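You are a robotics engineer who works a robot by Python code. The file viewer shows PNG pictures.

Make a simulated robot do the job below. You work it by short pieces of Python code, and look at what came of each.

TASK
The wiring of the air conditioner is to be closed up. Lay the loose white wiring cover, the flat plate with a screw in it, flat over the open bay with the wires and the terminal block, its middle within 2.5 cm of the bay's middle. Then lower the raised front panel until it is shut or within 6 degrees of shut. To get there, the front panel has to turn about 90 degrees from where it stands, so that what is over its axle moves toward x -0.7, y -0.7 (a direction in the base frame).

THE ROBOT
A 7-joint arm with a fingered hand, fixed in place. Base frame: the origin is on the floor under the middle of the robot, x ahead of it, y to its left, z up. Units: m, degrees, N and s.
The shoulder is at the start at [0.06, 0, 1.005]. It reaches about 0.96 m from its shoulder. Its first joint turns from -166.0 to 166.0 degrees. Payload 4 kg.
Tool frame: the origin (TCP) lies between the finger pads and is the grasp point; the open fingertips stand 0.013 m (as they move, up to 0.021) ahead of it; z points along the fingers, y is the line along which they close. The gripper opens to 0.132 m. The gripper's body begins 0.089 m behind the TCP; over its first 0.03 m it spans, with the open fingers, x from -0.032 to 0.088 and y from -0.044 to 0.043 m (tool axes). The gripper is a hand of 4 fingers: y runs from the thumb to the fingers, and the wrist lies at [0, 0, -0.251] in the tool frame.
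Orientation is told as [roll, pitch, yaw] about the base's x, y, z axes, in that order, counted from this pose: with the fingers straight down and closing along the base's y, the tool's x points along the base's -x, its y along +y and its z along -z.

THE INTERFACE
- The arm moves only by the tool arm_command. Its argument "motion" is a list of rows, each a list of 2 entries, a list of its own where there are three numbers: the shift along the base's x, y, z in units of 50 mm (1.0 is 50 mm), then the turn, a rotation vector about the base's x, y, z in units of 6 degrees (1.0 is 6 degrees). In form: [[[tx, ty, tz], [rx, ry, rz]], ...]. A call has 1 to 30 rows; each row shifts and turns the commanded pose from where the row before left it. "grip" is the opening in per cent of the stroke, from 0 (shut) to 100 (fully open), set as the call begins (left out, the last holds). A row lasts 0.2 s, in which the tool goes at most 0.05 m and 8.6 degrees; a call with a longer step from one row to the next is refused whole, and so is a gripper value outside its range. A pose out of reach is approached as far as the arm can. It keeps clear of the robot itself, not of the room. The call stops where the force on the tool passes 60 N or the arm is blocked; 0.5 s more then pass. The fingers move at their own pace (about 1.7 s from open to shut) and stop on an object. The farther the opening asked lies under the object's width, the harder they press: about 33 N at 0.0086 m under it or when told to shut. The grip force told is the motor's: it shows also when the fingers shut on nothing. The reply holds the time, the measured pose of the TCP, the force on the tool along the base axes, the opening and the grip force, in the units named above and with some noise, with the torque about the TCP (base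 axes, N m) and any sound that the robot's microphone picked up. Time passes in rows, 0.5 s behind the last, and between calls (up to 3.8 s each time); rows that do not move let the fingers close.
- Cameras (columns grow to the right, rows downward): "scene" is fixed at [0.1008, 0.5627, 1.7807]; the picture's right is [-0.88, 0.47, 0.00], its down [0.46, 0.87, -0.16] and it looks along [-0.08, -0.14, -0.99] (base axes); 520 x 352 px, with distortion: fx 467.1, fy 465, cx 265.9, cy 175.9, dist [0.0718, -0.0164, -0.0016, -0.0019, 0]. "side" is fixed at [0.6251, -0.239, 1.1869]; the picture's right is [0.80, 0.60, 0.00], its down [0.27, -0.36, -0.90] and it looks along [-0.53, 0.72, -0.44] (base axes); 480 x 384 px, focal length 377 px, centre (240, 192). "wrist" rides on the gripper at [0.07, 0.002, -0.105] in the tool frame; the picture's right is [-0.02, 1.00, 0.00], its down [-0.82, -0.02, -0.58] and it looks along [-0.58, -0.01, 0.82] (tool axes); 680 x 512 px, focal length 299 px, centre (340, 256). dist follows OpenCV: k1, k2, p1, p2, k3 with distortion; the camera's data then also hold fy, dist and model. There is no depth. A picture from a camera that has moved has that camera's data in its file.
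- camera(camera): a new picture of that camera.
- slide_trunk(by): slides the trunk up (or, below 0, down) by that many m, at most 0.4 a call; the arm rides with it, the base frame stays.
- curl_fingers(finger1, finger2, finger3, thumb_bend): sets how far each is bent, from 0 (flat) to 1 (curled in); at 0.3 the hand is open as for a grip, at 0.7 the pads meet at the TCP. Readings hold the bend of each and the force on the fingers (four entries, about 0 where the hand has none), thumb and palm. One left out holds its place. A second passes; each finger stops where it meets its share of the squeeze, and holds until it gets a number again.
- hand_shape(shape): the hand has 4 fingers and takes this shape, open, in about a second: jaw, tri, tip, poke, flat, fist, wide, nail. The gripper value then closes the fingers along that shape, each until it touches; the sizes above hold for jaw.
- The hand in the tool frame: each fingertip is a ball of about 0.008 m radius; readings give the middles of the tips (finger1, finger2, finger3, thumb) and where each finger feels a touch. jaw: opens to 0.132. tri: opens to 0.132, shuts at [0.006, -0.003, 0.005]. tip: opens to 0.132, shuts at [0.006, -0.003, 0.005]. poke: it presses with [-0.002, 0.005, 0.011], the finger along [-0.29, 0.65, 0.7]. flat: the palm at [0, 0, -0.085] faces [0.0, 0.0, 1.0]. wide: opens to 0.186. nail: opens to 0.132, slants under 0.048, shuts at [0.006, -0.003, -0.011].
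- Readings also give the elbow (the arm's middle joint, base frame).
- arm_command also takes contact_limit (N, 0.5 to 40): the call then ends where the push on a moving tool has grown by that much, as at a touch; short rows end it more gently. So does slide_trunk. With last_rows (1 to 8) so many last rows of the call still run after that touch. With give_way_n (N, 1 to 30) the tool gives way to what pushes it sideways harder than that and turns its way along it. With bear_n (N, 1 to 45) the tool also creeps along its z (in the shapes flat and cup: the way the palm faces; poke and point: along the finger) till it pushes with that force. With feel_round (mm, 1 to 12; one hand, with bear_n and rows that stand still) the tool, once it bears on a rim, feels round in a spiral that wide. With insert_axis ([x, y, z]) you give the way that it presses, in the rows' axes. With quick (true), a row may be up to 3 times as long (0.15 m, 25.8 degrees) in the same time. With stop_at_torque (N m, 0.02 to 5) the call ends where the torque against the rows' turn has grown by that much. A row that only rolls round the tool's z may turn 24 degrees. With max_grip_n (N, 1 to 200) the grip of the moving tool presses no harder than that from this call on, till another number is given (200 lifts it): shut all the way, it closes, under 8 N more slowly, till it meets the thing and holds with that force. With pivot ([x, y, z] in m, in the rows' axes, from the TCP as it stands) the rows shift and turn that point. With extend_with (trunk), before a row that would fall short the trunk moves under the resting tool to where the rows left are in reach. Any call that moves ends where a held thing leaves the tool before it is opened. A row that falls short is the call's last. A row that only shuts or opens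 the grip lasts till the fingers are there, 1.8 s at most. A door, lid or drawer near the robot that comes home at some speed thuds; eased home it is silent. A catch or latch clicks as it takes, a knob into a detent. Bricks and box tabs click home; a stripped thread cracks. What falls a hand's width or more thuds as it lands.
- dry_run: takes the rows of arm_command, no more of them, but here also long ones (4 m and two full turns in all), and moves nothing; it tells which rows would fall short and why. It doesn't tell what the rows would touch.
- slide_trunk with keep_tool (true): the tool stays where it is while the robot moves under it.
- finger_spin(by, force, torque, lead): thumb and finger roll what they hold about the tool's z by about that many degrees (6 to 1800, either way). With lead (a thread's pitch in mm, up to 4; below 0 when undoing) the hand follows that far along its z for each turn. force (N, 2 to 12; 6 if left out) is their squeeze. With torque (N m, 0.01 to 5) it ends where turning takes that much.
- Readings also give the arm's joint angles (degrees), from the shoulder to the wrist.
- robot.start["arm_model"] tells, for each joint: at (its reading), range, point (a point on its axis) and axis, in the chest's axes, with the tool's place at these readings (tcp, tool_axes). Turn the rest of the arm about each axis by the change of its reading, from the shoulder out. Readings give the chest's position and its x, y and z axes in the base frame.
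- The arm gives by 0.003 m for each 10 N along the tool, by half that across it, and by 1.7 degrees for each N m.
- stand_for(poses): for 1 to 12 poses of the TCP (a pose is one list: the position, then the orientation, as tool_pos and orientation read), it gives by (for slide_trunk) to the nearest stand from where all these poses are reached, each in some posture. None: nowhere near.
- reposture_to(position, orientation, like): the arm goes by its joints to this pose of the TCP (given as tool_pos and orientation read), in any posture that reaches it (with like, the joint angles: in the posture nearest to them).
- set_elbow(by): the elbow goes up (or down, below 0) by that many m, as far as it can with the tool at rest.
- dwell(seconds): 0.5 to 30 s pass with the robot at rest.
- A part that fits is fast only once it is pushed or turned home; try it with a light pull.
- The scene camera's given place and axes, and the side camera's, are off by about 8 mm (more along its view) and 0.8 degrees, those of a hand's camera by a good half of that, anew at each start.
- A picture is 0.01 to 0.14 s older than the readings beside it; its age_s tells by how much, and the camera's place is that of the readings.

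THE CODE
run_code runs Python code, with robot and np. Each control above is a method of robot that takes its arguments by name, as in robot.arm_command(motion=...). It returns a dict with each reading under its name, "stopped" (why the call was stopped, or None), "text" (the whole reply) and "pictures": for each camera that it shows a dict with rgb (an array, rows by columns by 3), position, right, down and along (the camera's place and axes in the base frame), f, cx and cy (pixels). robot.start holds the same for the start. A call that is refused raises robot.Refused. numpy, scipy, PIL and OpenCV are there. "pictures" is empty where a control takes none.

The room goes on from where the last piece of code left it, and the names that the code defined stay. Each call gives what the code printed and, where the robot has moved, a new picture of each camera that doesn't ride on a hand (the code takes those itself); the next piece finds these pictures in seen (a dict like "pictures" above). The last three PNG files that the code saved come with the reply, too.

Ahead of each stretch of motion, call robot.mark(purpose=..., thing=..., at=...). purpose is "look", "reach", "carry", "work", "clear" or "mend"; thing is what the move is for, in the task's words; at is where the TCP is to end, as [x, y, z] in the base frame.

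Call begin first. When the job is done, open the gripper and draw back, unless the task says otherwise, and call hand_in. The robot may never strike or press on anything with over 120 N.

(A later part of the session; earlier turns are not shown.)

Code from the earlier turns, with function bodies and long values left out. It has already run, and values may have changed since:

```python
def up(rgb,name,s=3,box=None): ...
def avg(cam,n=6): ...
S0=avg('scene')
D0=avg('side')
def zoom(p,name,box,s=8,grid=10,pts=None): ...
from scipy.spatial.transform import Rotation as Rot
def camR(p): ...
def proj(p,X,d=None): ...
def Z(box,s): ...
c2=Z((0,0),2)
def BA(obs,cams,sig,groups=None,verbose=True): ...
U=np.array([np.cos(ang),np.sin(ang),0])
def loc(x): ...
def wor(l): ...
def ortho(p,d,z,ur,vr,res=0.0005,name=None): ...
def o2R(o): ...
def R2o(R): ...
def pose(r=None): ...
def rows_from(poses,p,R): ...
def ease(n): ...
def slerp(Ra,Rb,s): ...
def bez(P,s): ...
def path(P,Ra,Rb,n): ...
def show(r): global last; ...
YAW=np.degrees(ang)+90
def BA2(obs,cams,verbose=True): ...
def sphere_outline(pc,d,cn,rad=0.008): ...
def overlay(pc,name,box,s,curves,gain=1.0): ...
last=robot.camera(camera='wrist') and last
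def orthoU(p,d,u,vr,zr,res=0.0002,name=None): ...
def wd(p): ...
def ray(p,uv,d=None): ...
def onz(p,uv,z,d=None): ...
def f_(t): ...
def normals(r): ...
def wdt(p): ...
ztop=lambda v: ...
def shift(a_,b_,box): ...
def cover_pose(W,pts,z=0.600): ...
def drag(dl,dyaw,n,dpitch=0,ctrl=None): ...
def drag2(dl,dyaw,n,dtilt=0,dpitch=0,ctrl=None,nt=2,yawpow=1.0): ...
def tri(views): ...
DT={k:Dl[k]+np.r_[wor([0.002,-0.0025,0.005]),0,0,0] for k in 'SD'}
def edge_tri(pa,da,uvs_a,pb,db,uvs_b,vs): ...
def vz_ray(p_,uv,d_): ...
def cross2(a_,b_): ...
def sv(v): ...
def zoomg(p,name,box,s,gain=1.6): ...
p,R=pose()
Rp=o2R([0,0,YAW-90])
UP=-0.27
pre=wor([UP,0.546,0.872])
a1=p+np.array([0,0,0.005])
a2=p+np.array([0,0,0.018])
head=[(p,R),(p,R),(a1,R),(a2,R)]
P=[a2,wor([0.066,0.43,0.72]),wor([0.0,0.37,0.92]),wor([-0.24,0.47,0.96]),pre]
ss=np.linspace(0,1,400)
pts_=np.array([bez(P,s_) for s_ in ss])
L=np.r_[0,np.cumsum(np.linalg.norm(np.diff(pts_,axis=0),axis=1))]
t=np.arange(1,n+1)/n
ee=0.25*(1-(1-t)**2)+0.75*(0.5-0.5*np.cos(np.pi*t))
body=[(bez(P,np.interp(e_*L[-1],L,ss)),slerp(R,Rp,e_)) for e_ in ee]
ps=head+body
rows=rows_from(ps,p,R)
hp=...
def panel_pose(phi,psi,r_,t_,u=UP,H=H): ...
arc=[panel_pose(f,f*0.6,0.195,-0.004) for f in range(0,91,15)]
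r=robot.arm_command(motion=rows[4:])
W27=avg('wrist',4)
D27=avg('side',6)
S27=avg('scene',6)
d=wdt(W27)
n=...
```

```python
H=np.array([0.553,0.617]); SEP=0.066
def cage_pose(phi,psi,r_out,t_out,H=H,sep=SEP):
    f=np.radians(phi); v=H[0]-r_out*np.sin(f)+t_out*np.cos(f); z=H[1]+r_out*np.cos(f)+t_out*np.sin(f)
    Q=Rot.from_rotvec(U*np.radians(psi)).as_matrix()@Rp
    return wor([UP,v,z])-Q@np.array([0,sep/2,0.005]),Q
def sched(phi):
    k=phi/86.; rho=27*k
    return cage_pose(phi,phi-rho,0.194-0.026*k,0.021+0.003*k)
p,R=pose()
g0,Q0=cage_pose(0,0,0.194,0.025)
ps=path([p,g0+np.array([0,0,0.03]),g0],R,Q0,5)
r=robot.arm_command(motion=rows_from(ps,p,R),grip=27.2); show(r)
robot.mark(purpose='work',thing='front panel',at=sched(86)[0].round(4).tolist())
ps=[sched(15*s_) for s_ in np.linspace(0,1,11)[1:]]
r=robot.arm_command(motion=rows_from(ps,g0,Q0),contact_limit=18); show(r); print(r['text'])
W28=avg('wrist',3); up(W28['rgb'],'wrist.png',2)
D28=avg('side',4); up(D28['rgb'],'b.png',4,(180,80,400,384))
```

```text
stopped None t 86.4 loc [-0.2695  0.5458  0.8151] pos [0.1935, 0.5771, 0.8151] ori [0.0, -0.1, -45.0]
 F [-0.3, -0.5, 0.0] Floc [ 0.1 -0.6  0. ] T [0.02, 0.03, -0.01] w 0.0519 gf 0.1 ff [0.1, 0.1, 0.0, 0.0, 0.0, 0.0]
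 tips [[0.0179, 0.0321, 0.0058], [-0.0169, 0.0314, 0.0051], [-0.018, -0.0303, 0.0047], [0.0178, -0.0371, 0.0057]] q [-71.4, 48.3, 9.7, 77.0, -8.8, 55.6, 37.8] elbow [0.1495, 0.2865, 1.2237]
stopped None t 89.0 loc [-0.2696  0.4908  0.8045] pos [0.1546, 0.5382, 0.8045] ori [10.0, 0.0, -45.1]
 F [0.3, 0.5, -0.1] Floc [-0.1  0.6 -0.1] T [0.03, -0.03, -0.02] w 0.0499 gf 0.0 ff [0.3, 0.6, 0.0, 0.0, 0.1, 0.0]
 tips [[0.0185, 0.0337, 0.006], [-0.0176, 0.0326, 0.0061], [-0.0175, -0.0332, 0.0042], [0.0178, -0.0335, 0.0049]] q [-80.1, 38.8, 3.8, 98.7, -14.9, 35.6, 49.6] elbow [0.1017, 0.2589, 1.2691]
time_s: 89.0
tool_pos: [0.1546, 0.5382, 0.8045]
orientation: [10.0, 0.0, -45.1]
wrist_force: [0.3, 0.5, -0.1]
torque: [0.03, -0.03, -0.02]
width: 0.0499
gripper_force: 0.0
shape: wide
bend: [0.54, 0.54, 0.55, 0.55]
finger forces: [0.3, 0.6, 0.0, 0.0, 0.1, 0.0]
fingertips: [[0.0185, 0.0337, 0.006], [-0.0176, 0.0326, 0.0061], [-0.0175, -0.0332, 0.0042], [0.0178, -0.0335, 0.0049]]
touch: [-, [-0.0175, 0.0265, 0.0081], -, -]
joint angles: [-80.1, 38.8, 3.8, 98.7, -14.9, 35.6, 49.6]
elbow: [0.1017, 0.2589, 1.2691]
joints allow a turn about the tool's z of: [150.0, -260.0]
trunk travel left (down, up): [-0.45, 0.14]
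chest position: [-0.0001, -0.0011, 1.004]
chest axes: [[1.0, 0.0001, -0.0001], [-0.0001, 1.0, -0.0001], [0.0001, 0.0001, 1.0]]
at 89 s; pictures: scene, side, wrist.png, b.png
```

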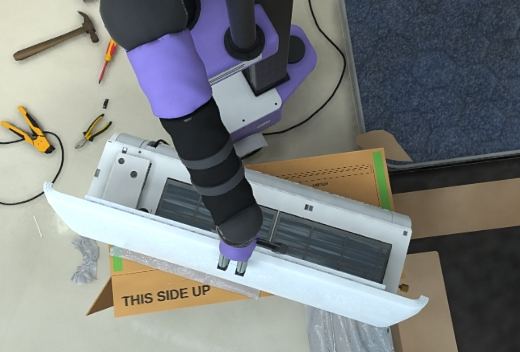

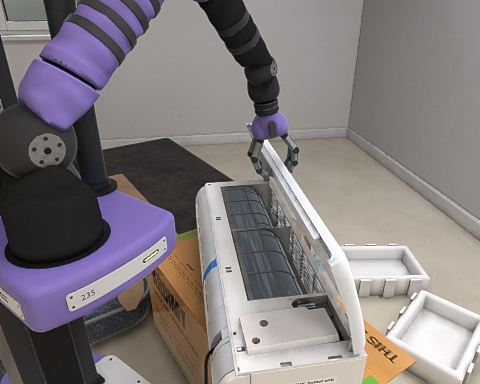

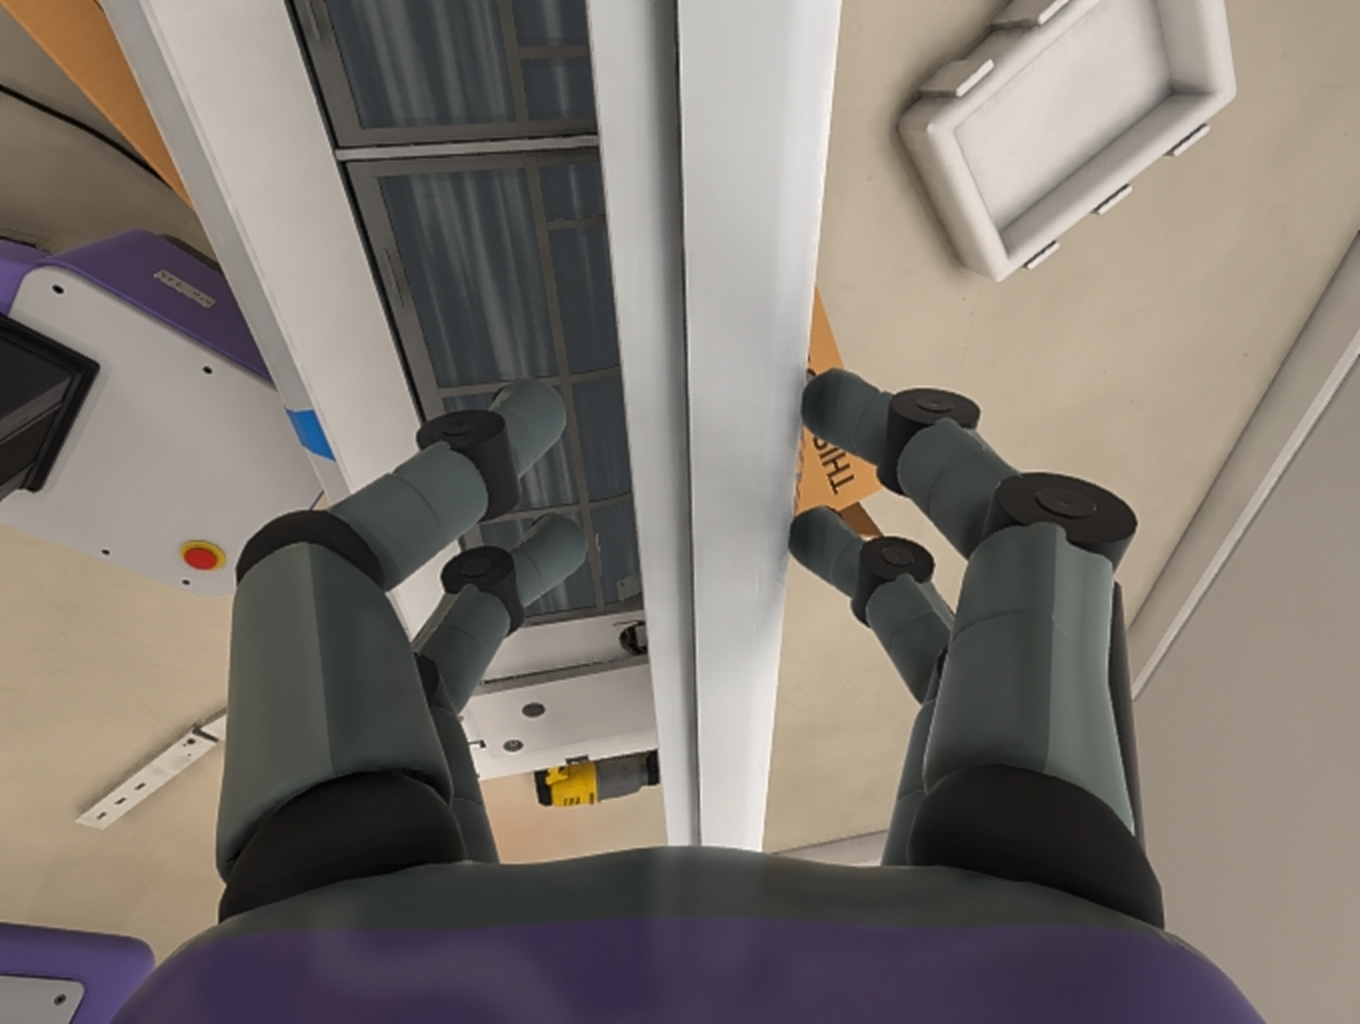

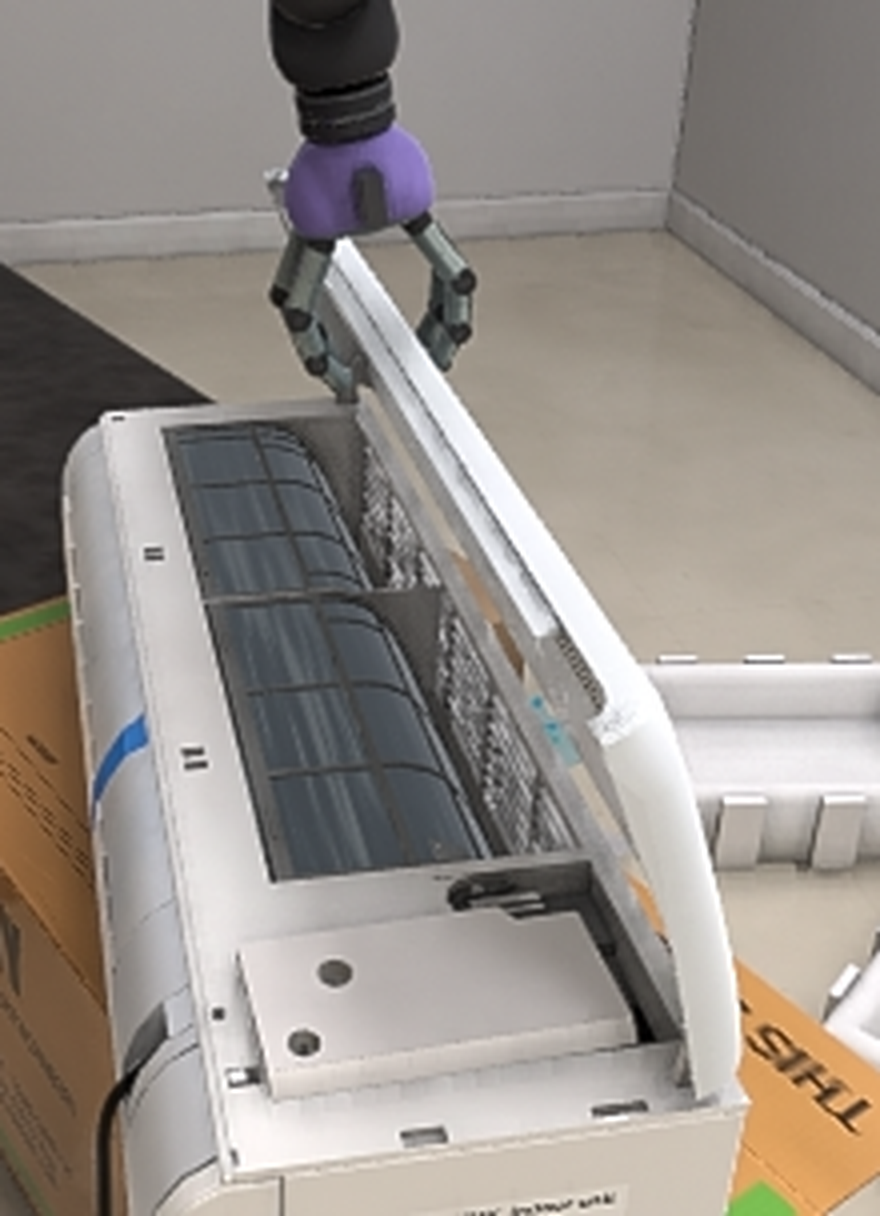

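```python
g,Q=sched(15)
ps=[sched(15+40*s_) for s_ in ease(11)]
r=robot.arm_command(motion=rows_from(ps,g,Q)); show(r); print(r['text'])
W29=avg('wrist',3); up(W29['rgb'],'wrist.png',2)
D29=avg('side',6); up(D29['rgb'],'b.png',4,(150,100,400,384)); S29=avg('scene',4)
```

```text
stopped None t 93.2 loc [-0.2699  0.3923  0.7185] pos [0.085, 0.4685, 0.7185] ori [37.5, -0.4, -45.2]
 F [-0.2, -0.7, -2.0] Floc [ 0.4 -0.6 -2. ] T [-0.02, -0.01, 0.02] w 0.0521 gf 0.0 ff [0.0, 0.0, 0.7, 0.0, 1.1, 0.0]
 tips [[0.0177, 0.0332, 0.0056], [-0.018, 0.0338, 0.0049], [-0.0177, -0.0339, 0.0057], [0.0192, -0.0339, 0.005]] q [-63.4, 59.1, 46.9, 127.1, -114.5, 68.6, 149.1] elbow [0.1806, 0.3077, 1.1742]
time_s: 93.2
tool_pos: [0.085, 0.4685, 0.7185]
orientation: [37.5, -0.4, -45.2]
wrist_force: [-0.2, -0.7, -2.0]
torque: [-0.02, -0.01, 0.02]
width: 0.0521
gripper_force: 0.0
shape: wide
bend: [0.55, 0.55, 0.54, 0.54]
finger forces: [0.0, 0.0, 0.7, 0.0, 1.1, 0.0]
fingertips: [[0.0177, 0.0332, 0.0056], [-0.018, 0.0338, 0.0049], [-0.0177, -0.0339, 0.0057], [0.0192, -0.0339, 0.005]]
touch: [-, -, [-0.0176, -0.0274, 0.0018], [0.0185, -0.0276, 0.0009]]
joint angles: [-63.4, 59.1, 46.9, 127.1, -114.5, 68.6, 149.1]
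elbow: [0.1806, 0.3077, 1.1742]
joints allow a turn about the tool's z of: [50.0, -310.0]
trunk travel left (down, up): [-0.45, 0.14]
chest position: [0.0, -0.001, 1.0045]
chest axes: [[1.0, 0.0001, -0.0001], [-0.0001, 1.0, -0.0001], [0.0001, 0.0001, 1.0]]
at 93 s; pictures: scene, side, wrist.png, b.png
```

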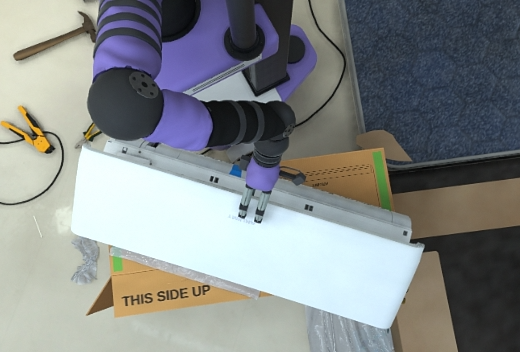

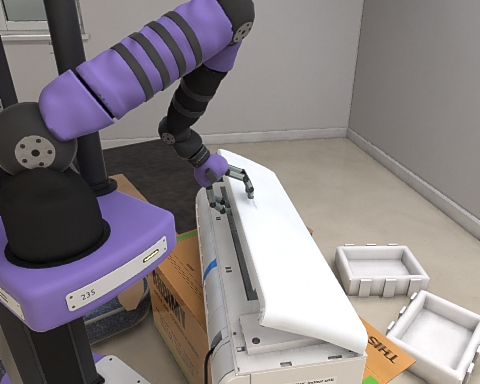

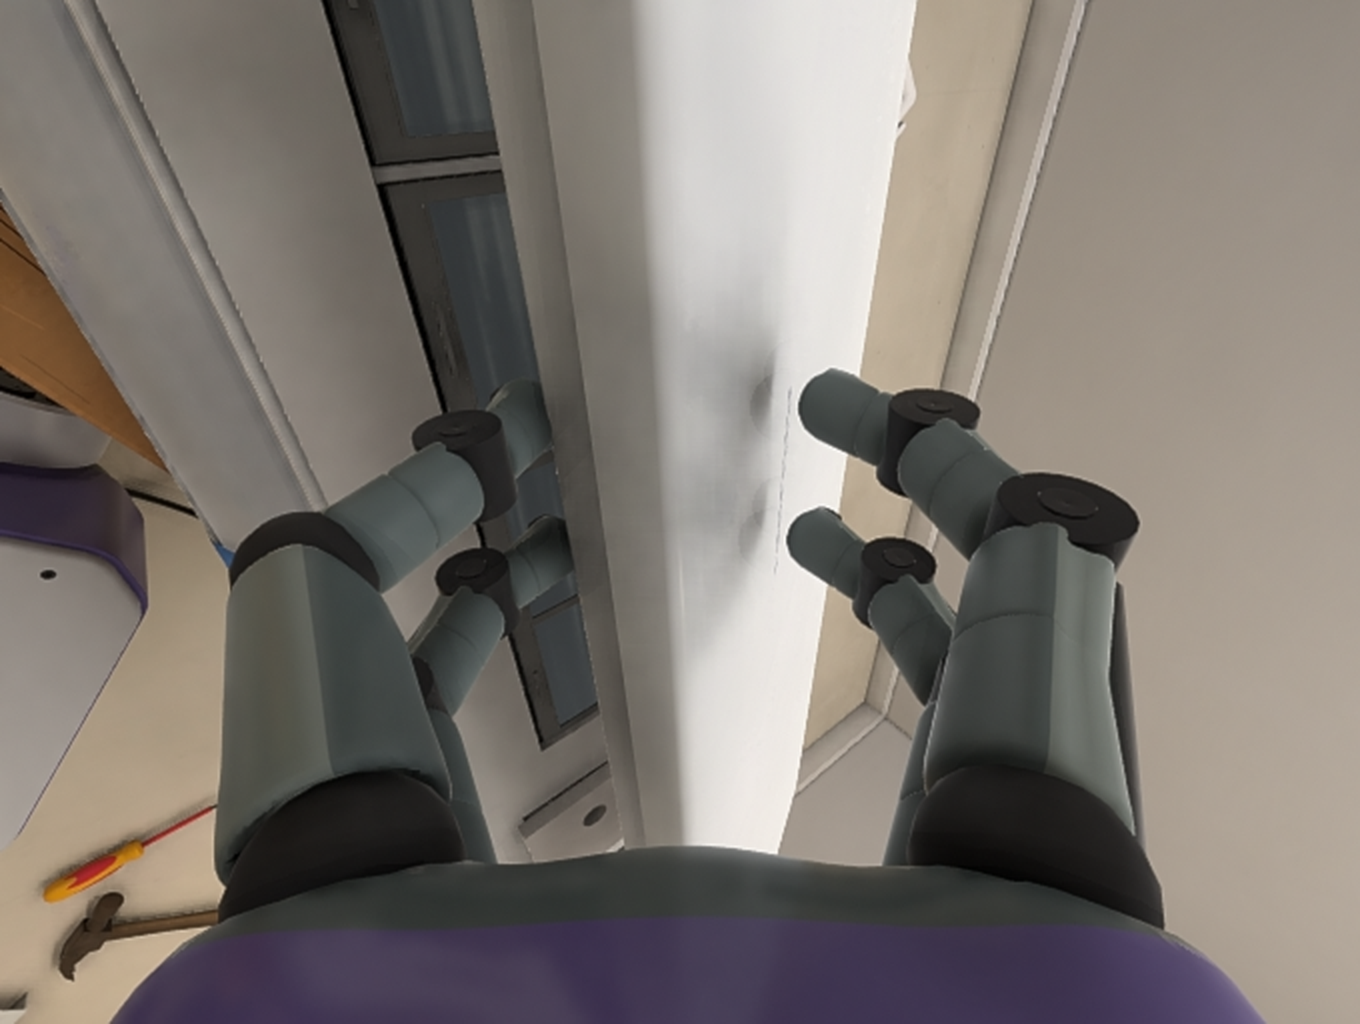

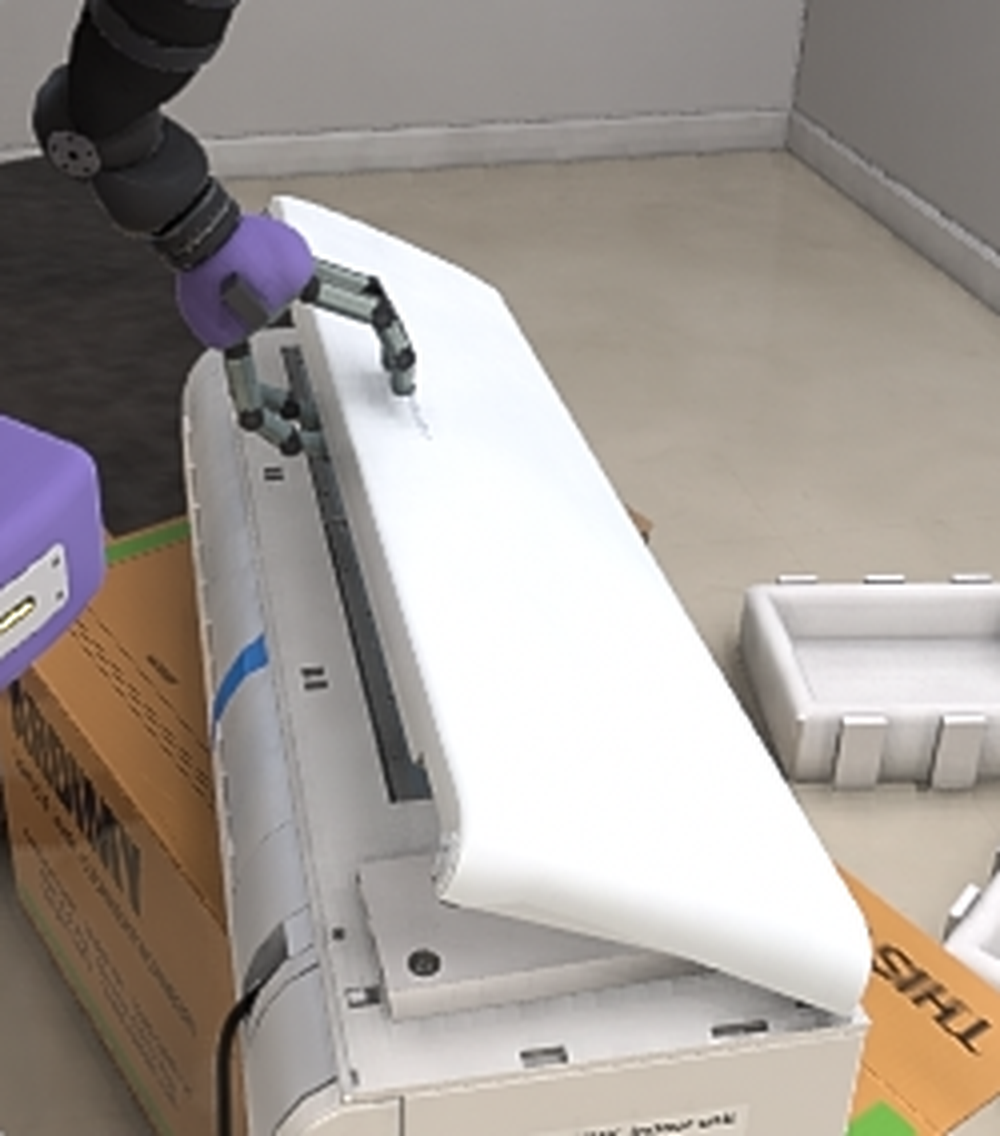

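```python
p,R=pose()
for t_ in last['touch'][2:]:
    x=loc(p+R@np.array(t_,float)); print('contact',x.round(4),'r',round(np.hypot(*(x[1:]-H)),4),'ang',round(np.degrees(np.arctan2(H[0]-x[1],x[2]-H[1])),1))
d=wdt(W29)
def vz_line(p_,d_,uvs,u=-0.27):
    c0,n1=ray(p_,uvs[0],d_); _,n2=ray(p_,uvs[1],d_); n=np.cross(n1,n2); n=loc(n); return n,n@loc(c0)
zs=Z((150,100),4)
print('rib edge',edge_tri.__name__)
for nm,wuv,duv in (('rib edge',[c2(475,0),c2(625,850)],[zs(413,760),zs(335,480)]),):
    n1,k1=vz_line(W29,d,wuv); n2,k2=vz_line(D29,DT['D'],duv)
    for u in (-0.27,0.0): print(nm,np.linalg.solve(np.array([n1,n2,[1,0,0]]),[k1,k2,u]).round(4))
IN=np.array([0,-0.0335,0.005])
def inner_pose(v,z,psi):
    Q=Rot.from_rotvec(U*np.radians(psi)).as_matrix()@Rp
    return wor([UP,v,z])-Q@IN,Q
x=loc(p+R@IN); r_in=np.hypot(*(x[1:]-H)); a_in=np.degrees(np.arctan2(H[0]-x[1],x[2]-H[1])); print('inner tip',x.round(4),r_in,a_in)
a_end=np.degrees(np.arccos((0.602-H[1])/r_in))
ps=[]
for s_ in ease(12):
    a_=np.radians(a_in+(a_end-a_in)*s_); ps.append(inner_pose(H[0]-r_in*np.sin(a_),H[1]+r_in*np.cos(a_),37.5+(57-37.5)*s_))
v_end=H[0]-r_in*np.sin(np.radians(a_end)); print(a_end,v_end)
out=[inner_pose(v_end-0.04,0.60,57),inner_pose(v_end-0.09,0.70,50)]
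print(robot.dry_run(motion=rows_from(ps+out,p,R))['text'])
```

```text
contact [-0.2523  0.3715  0.7005] r 0.1998 ang 65.3
contact [-0.2884  0.3711  0.7009] r 0.2003 ang 65.3
rib edge edge_tri
rib edge [-0.27    0.3646  0.7142]
rib edge [0.     0.369  0.7058]
inner tip [-0.2699  0.3687  0.6941] 0.19975537607558513 67.28336123408661
94.30649959217337 0.35380860894331195
every row is in reach
fingertips at the last pose, as now bent (base frame): [[0.011, 0.42, 0.752], [0.037, 0.394, 0.752], [0.006, 0.364, 0.701], [-0.02, 0.39, 0.701]]
at 93 s; pictures: scene, side
```

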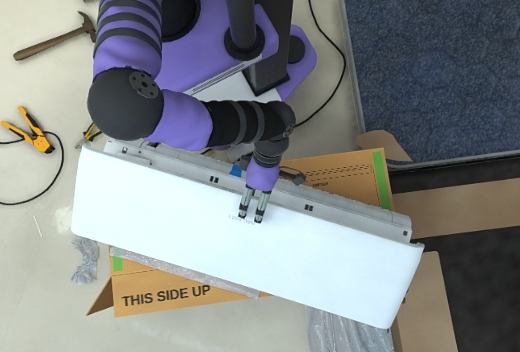

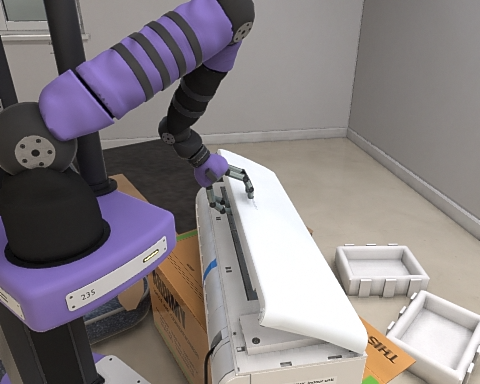

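```python
p,R=pose()
r_e=0.199; a_end=np.degrees(np.arccos((0.6005-H[1])/r_e))
ps=[]
for s_ in ease(12):
    s_=1-(1-s_)**1.25
    a_=np.radians(a_in+(a_end-a_in)*s_); rr=r_in+(r_e-r_in)*s_
    ps.append(inner_pose(H[0]-rr*np.sin(a_),H[1]+rr*np.cos(a_),37.5+(56-37.5)*s_))
robot.mark(purpose='work',thing='front panel',at=ps[-1][0].round(4).tolist())
r=robot.arm_command(motion=rows_from(ps,p,R)); show(r); print(r['text'])
p,R=pose(); print([loc(p+R@np.array(t)).round(4).tolist() for t in r['fingertips']])
W30=avg('wrist',3); up(W30['rgb'],'wrist.png',2)
D30=avg('side',6); up(D30['rgb'],'b.png',4,(130,120,400,384)); S30=avg('scene',4)
```

```text
stopped None t 95.8 loc [-0.2705  0.3689  0.6305] pos [0.0681, 0.4523, 0.6305] ori [56.1, 0.4, -44.5]
 F [-0.5, 1.1, -1.9] Floc [-1.1  0.4 -1.9] T [0.03, -0.03, -0.01] w 0.0503 gf 0.0 ff [0.0, 0.0, 0.4, 0.1, 1.5, 0.0]
 tips [[0.0177, 0.0332, 0.0056], [-0.018, 0.0338, 0.0049], [-0.0179, -0.0328, 0.0056], [0.0182, -0.0326, 0.0049]] q [-80.2, 79.1, 33.6, 122.1, -130.0, 92.4, 170.9] elbow [0.1036, 0.3674, 1.0442]
time_s: 95.8
tool_pos: [0.0681, 0.4523, 0.6305]
orientation: [56.1, 0.4, -44.5]
wrist_force: [-0.5, 1.1, -1.9]
torque: [0.03, -0.03, -0.01]
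width: 0.0503
gripper_force: 0.0
shape: wide
bend: [0.55, 0.55, 0.55, 0.55]
finger forces: [0.0, 0.0, 0.4, 0.1, 1.5, 0.0]
fingertips: [[0.0177, 0.0332, 0.0056], [-0.018, 0.0338, 0.0049], [-0.0179, -0.0328, 0.0056], [0.0182, -0.0326, 0.0049]]
touch: [-, -, [-0.0179, -0.0278, 0.0012], [0.0174, -0.028, -0.0006]]
joint angles: [-80.2, 79.1, 33.6, 122.1, -130.0, 92.4, 170.9]
elbow: [0.1036, 0.3674, 1.0442]
joints allow a turn about the tool's z of: [30.0, -130.0]
trunk travel left (down, up): [-0.45, 0.14]
chest position: [-0.0001, -0.0009, 1.0045]
chest axes: [[1.0, 0.0001, -0.0001], [-0.0001, 1.0, -0.0003], [0.0001, 0.0003, 1.0]]
[[-0.2881, 0.3919, 0.6551], [-0.2524, 0.3919, 0.6557], [-0.2527, 0.3553, 0.6], [-0.2888, 0.3547, 0.6008]]
at 96 s; pictures: scene, side, wrist.png, b.png
```

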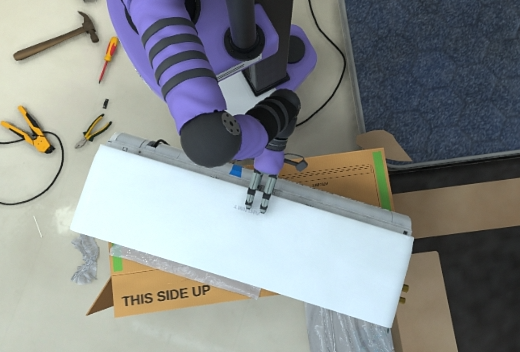

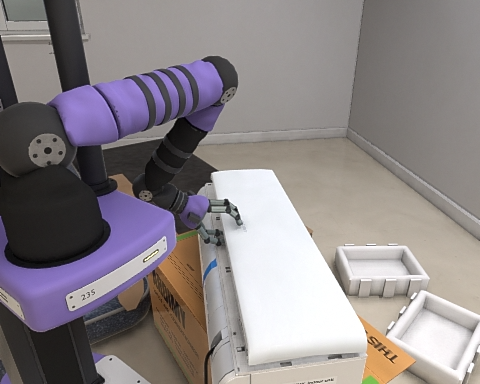

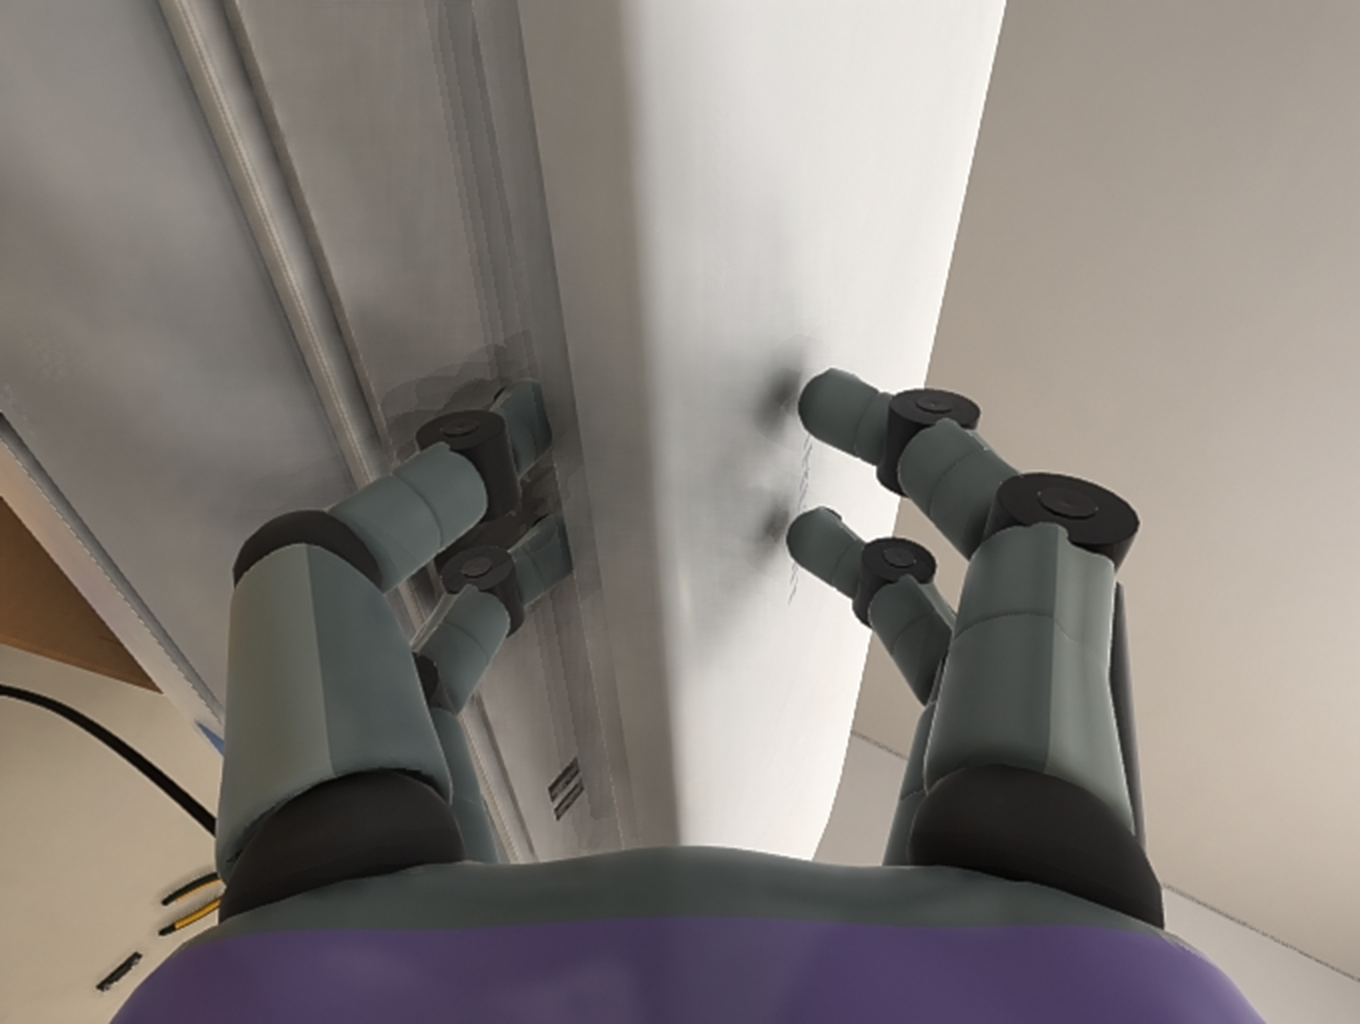

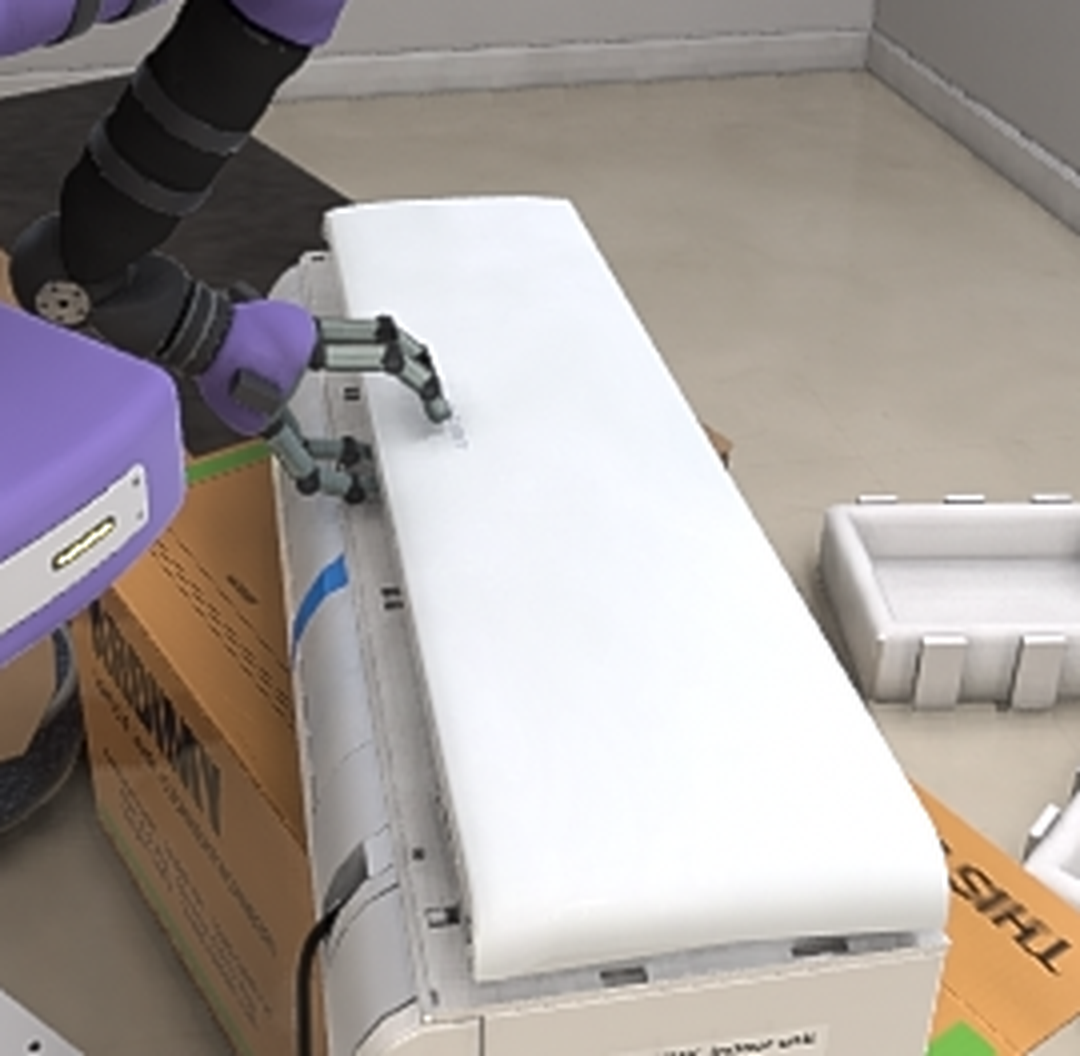

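```python
p,R=pose()
offs=[(0.002,0.0008),(0.0045,0.0015),(0.007,0.0018),(0.009,0.0018),(0.011,0.0018),(0.013,0.0018),(0.016,0.0018),(0.021,0.0016),(0.028,0.001),(0.034,0.0)]
ps=[(p+wor([0,-a_,-b_]),R) for a_,b_ in offs]
print(robot.dry_run(motion=rows_from(ps,p,R))['text'])
robot.mark(purpose='work',thing='front panel',at=ps[-1][0].round(4).tolist())
r=robot.arm_command(motion=rows_from(ps,p,R)); show(r); print(r['text'])
p,R=pose(); print([loc(p+R@np.array(t)).round(4).tolist() for t in r['fingertips']])
W31=avg('wrist',3); up(W31['rgb'],'wrist.png',2)
D31=avg('side',6); up(D31['rgb'],'b.png',4,(130,120,400,384)); S31=avg('scene',4)
```

```text
every row is in reach
fingertips at the last pose, as now bent (base frame): [[0.047, 0.456, 0.657], [0.073, 0.431, 0.657], [0.047, 0.405, 0.602], [0.021, 0.43, 0.602]]
stopped None t 98.3 loc [-0.2713  0.3341  0.6326] pos [0.043, 0.4282, 0.6326] ori [56.1, 0.0, -44.6]
 F [1.0, -0.2, 0.0] Floc [0.9 0.6 0. ] T [0.0, 0.0, -0.03] w 0.0503 gf 0.1 ff [0.1, 0.1, 0.0, 0.1, 0.0, 0.0]
 tips [[0.0177, 0.0332, 0.0056], [-0.018, 0.0338, 0.0049], [-0.0179, -0.0328, 0.0056], [0.0189, -0.0328, 0.0056]] q [-81.6, 81.1, 37.4, 124.4, -127.4, 98.2, 172.1] elbow [0.0928, 0.3708, 1.0306]
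time_s: 98.3
tool_pos: [0.043, 0.4282, 0.6326]
orientation: [56.1, 0.0, -44.6]
wrist_force: [1.0, -0.2, 0.0]
torque: [0.0, 0.0, -0.03]
width: 0.0503
gripper_force: 0.1
shape: wide
bend: [0.55, 0.55, 0.55, 0.55]
finger forces: [0.1, 0.1, 0.0, 0.1, 0.0, 0.0]
fingertips: [[0.0177, 0.0332, 0.0056], [-0.018, 0.0338, 0.0049], [-0.0179, -0.0328, 0.0056], [0.0189, -0.0328, 0.0056]]
joint angles: [-81.6, 81.1, 37.4, 124.4, -127.4, 98.2, 172.1]
elbow: [0.0928, 0.3708, 1.0306]
joints allow a turn about the tool's z of: [10.0, -130.0]
trunk travel left (down, up): [-0.45, 0.14]
chest position: [-0.0005, -0.0004, 1.0001]
chest axes: [[1.0, 0.0001, 0.0], [-0.0001, 1.0, 0.0], [0.0, 0.0, 1.0]]
[[-0.2891, 0.3572, 0.657], [-0.2534, 0.3571, 0.6579], [-0.2533, 0.3205, 0.6023], [-0.2901, 0.3204, 0.6023]]
at 98 s; pictures: scene, side, wrist.png, b.png
```

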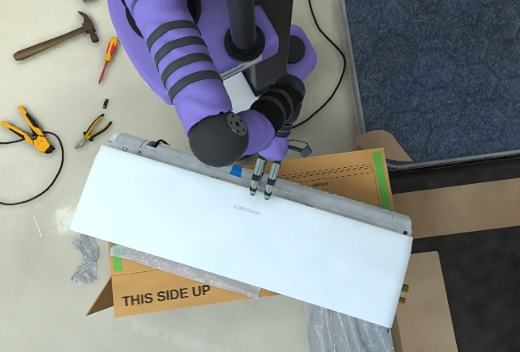

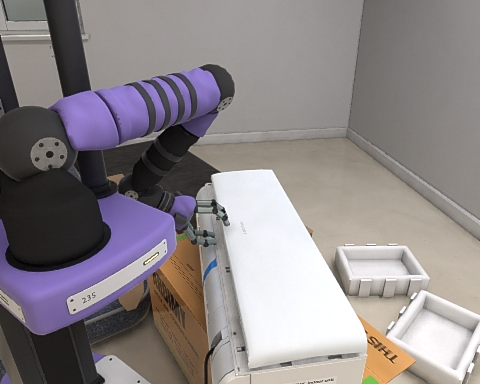

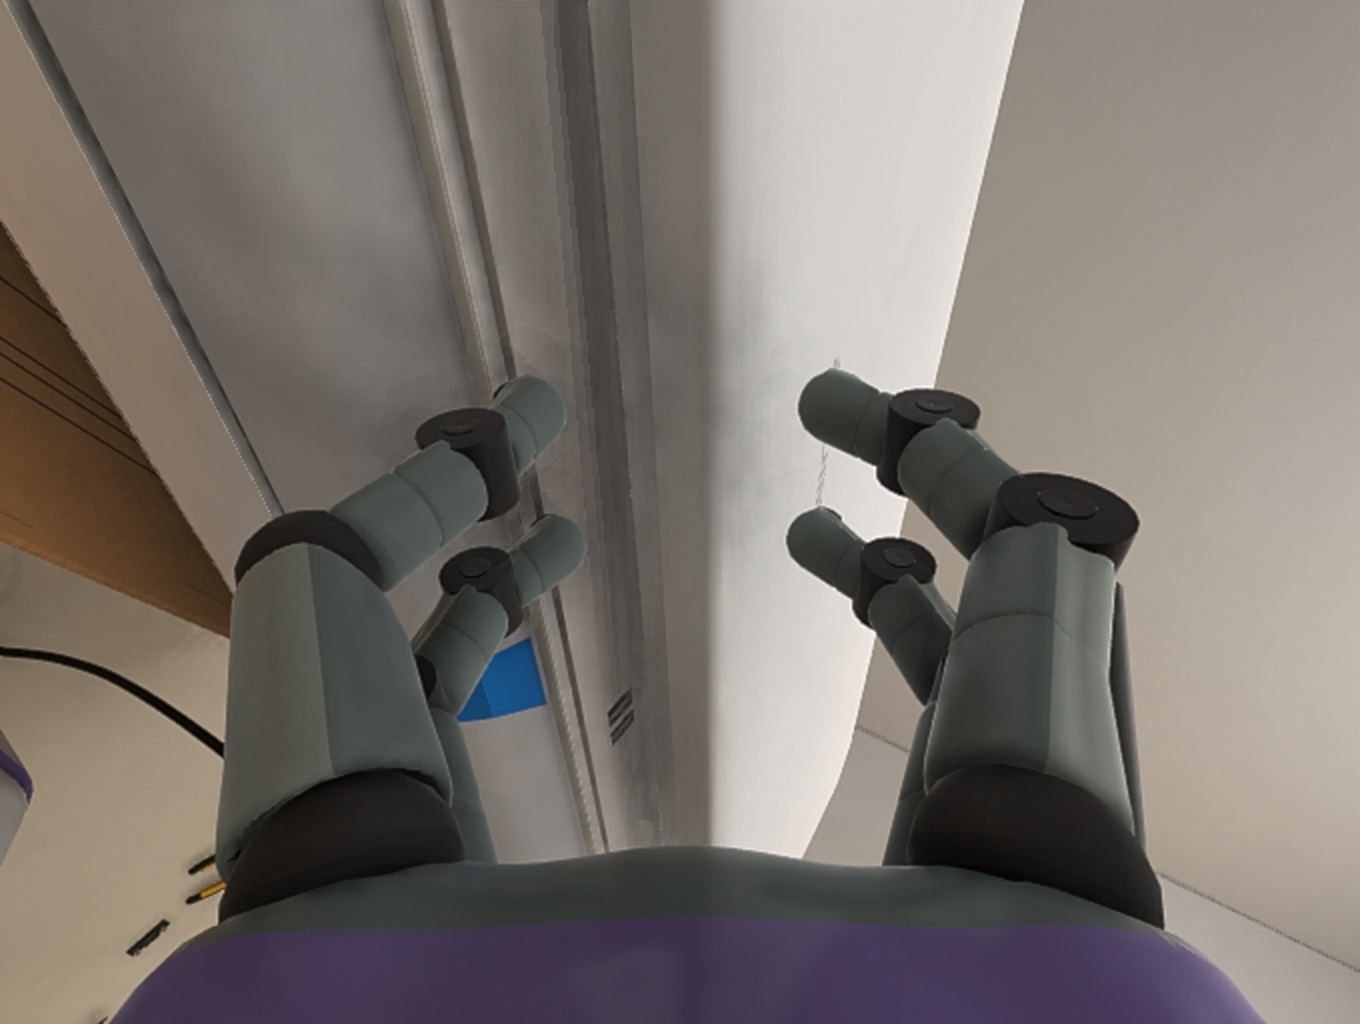

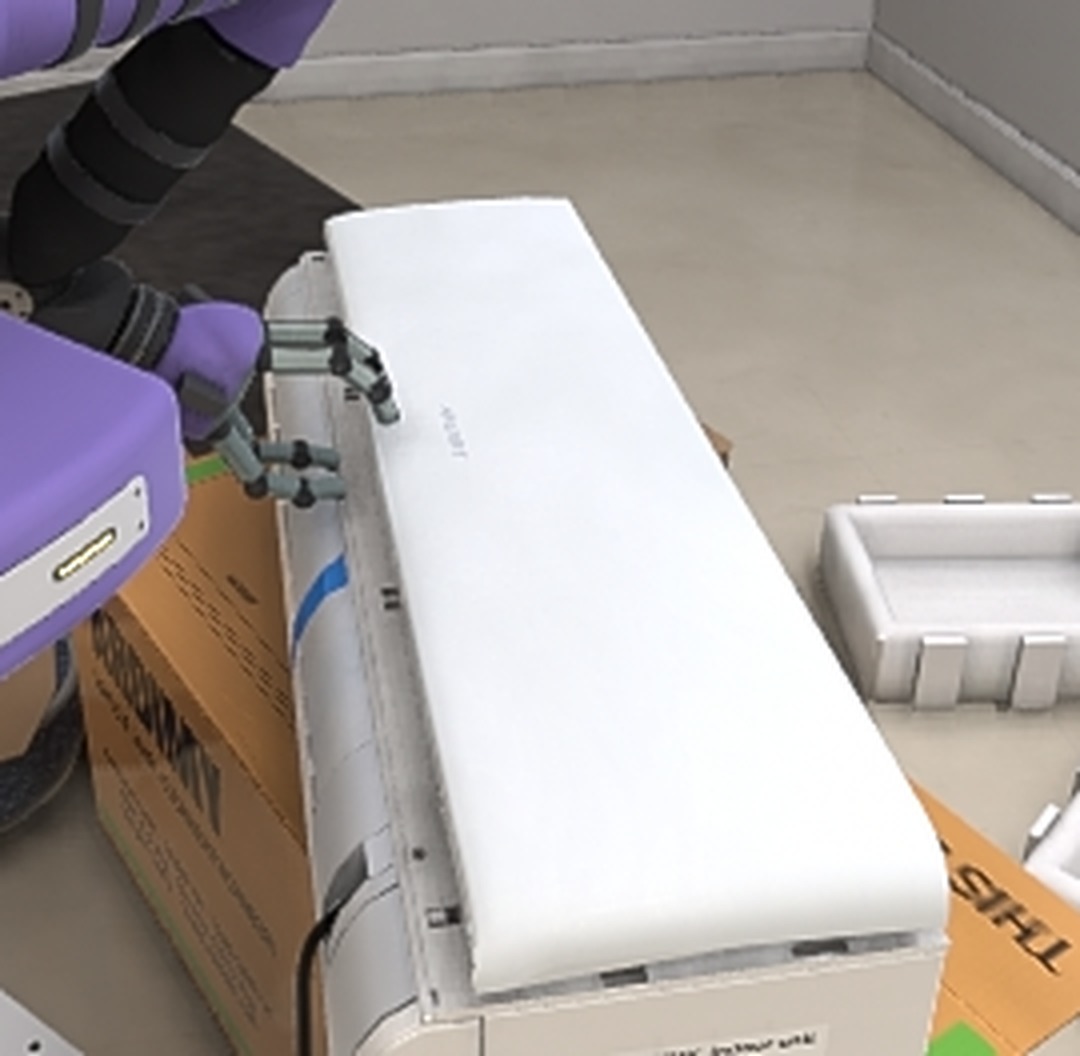

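```python
D31=avg('side',10); S31=avg('scene',8)
zoom(D31,'a.png',(222,315,372,384),10)
zoom(D0,'b.png',(335,240,380,365),9)
orthoU(D31,DT['D'],0.153,(0.31,0.59),(0.57,0.67),0.0002,'c.png')
```

```text
at 98 s; pictures: a.png, b.png, c.png
```

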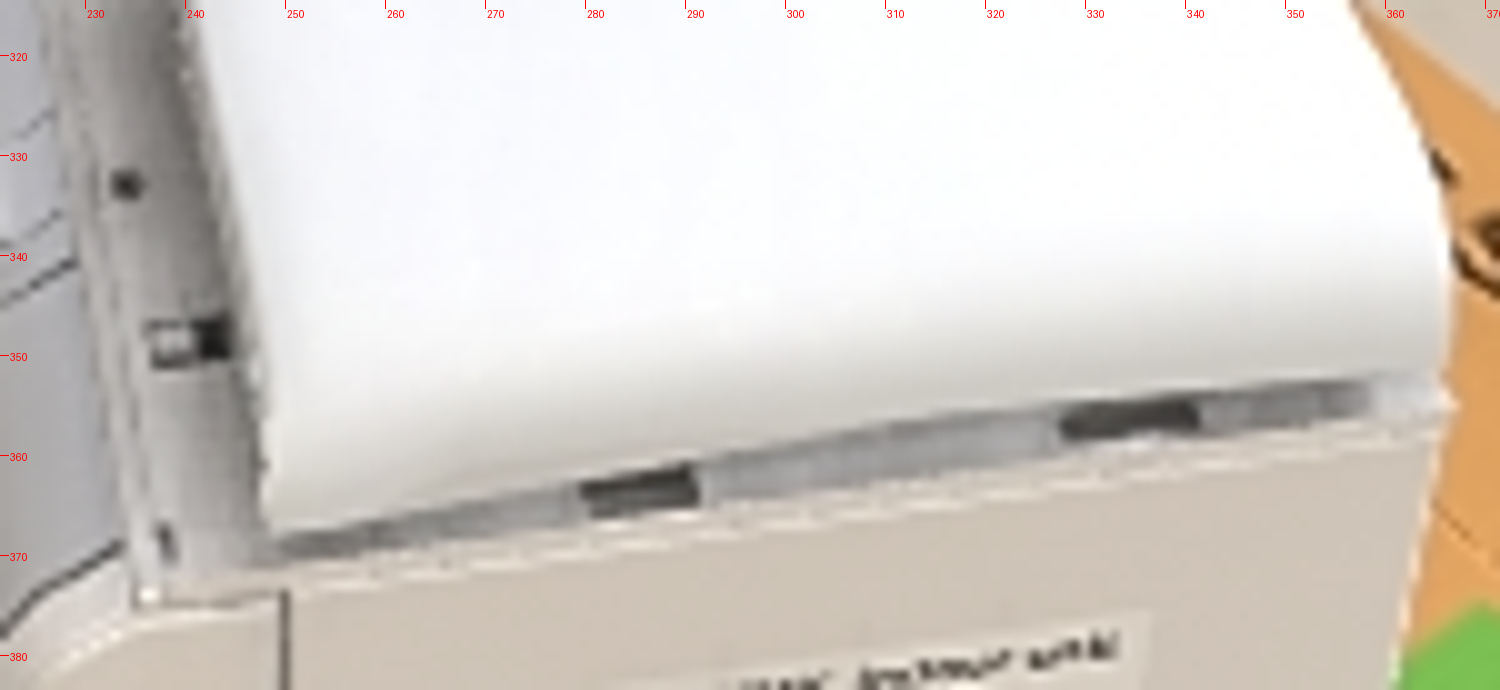

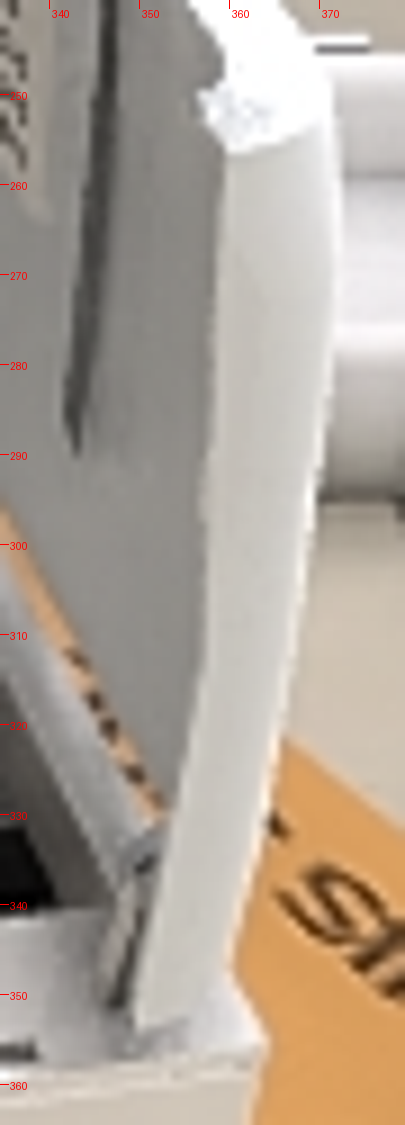

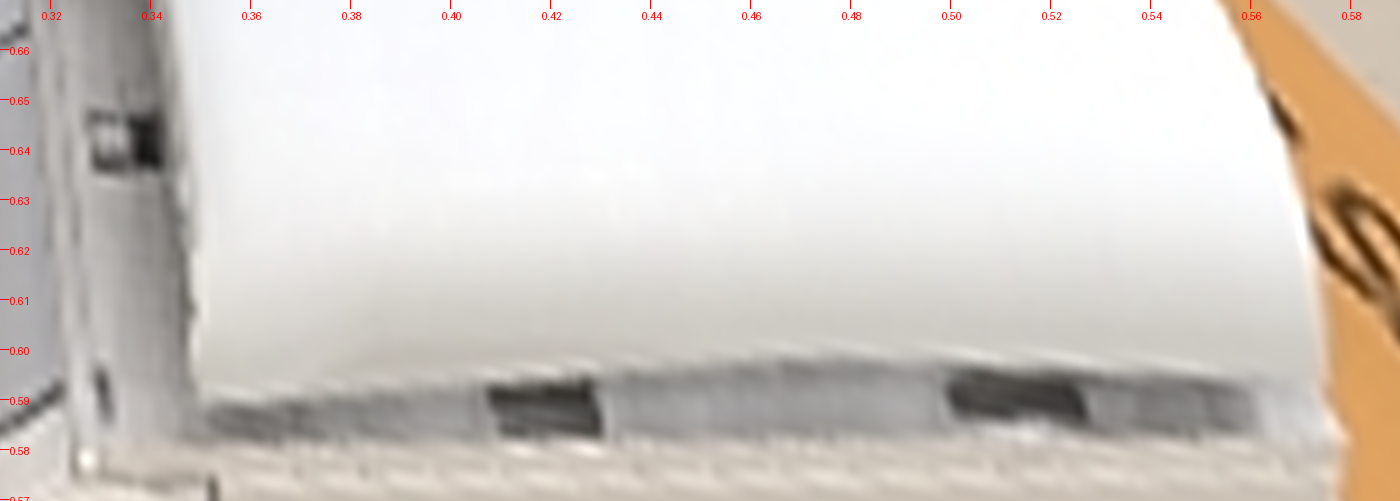

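```python
zoomg(W31,'a.png',(285,330,385,430),10,1.5)
p,R=pose()
R1=Rot.from_rotvec(U*np.radians(38)).as_matrix()@Rp
tgt=wor([-0.27,0.36,0.82]); P=[p,p+wor([0,-0.008,0.10]),tgt]
n=8; t=np.arange(1,n+1)/n; ee=0.4*(1-(1-t)**2)+0.6*(0.5-0.5*np.cos(np.pi*t))
ps=[(bez(P,s_),slerp(R,R1,s_)) for s_ in ee]
rows=rows_from(ps,p,R); txt=robot.dry_run(motion=rows)['text']; print(txt)
if 'every row is in reach' in txt:
    robot.mark(purpose='clear',thing='front panel',at=tgt.round(4).tolist())
    r=robot.arm_command(motion=rows,grip=75); show(r)
    D32=avg('side',6); S32=avg('scene',6); up(D32['rgb'],'b.png',3); up(S32['rgb'],'c.png',3)
    print('panel still',shift(D31,D32,(225,330,370,380)),'unit since start',shift(S0,S32,(385,280,415,310)))
```

```text
every row is in reach
fingertips at the last pose, as now bent (base frame): [[0.071, 0.478, 0.836], [0.097, 0.453, 0.836], [0.06, 0.416, 0.795], [0.034, 0.442, 0.795]]
stopped None t 100.4 loc [-0.2696  0.3609  0.8199] pos [0.0631, 0.446, 0.8199] ori [38.2, 0.2, -44.9]
 F [-0.7, 0.4, -0.4] Floc [-0.8 -0.2 -0.4] T [-0.01, -0.02, 0.0] w 0.1355 gf 0.1 ff [0.1, 0.0, 0.1, 0.1, 0.0, 0.1]
 tips [[0.0184, 0.0768, 0.0027], [-0.0179, 0.0775, 0.0024], [-0.0172, -0.0786, 0.0029], [0.0191, -0.0788, 0.0021]] q [-54.9, 49.5, 65.8, 132.9, -100.8, 74.7, 141.5] elbow [0.1995, 0.2568, 1.2279]
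panel still (array([-0.05, -0.02], dtype=float32), 1.0) unit since start (array([ 2.4 , -0.89], dtype=float32), 0.826)
at 100 s; pictures: scene, side, a.png, b.png, c.png
```

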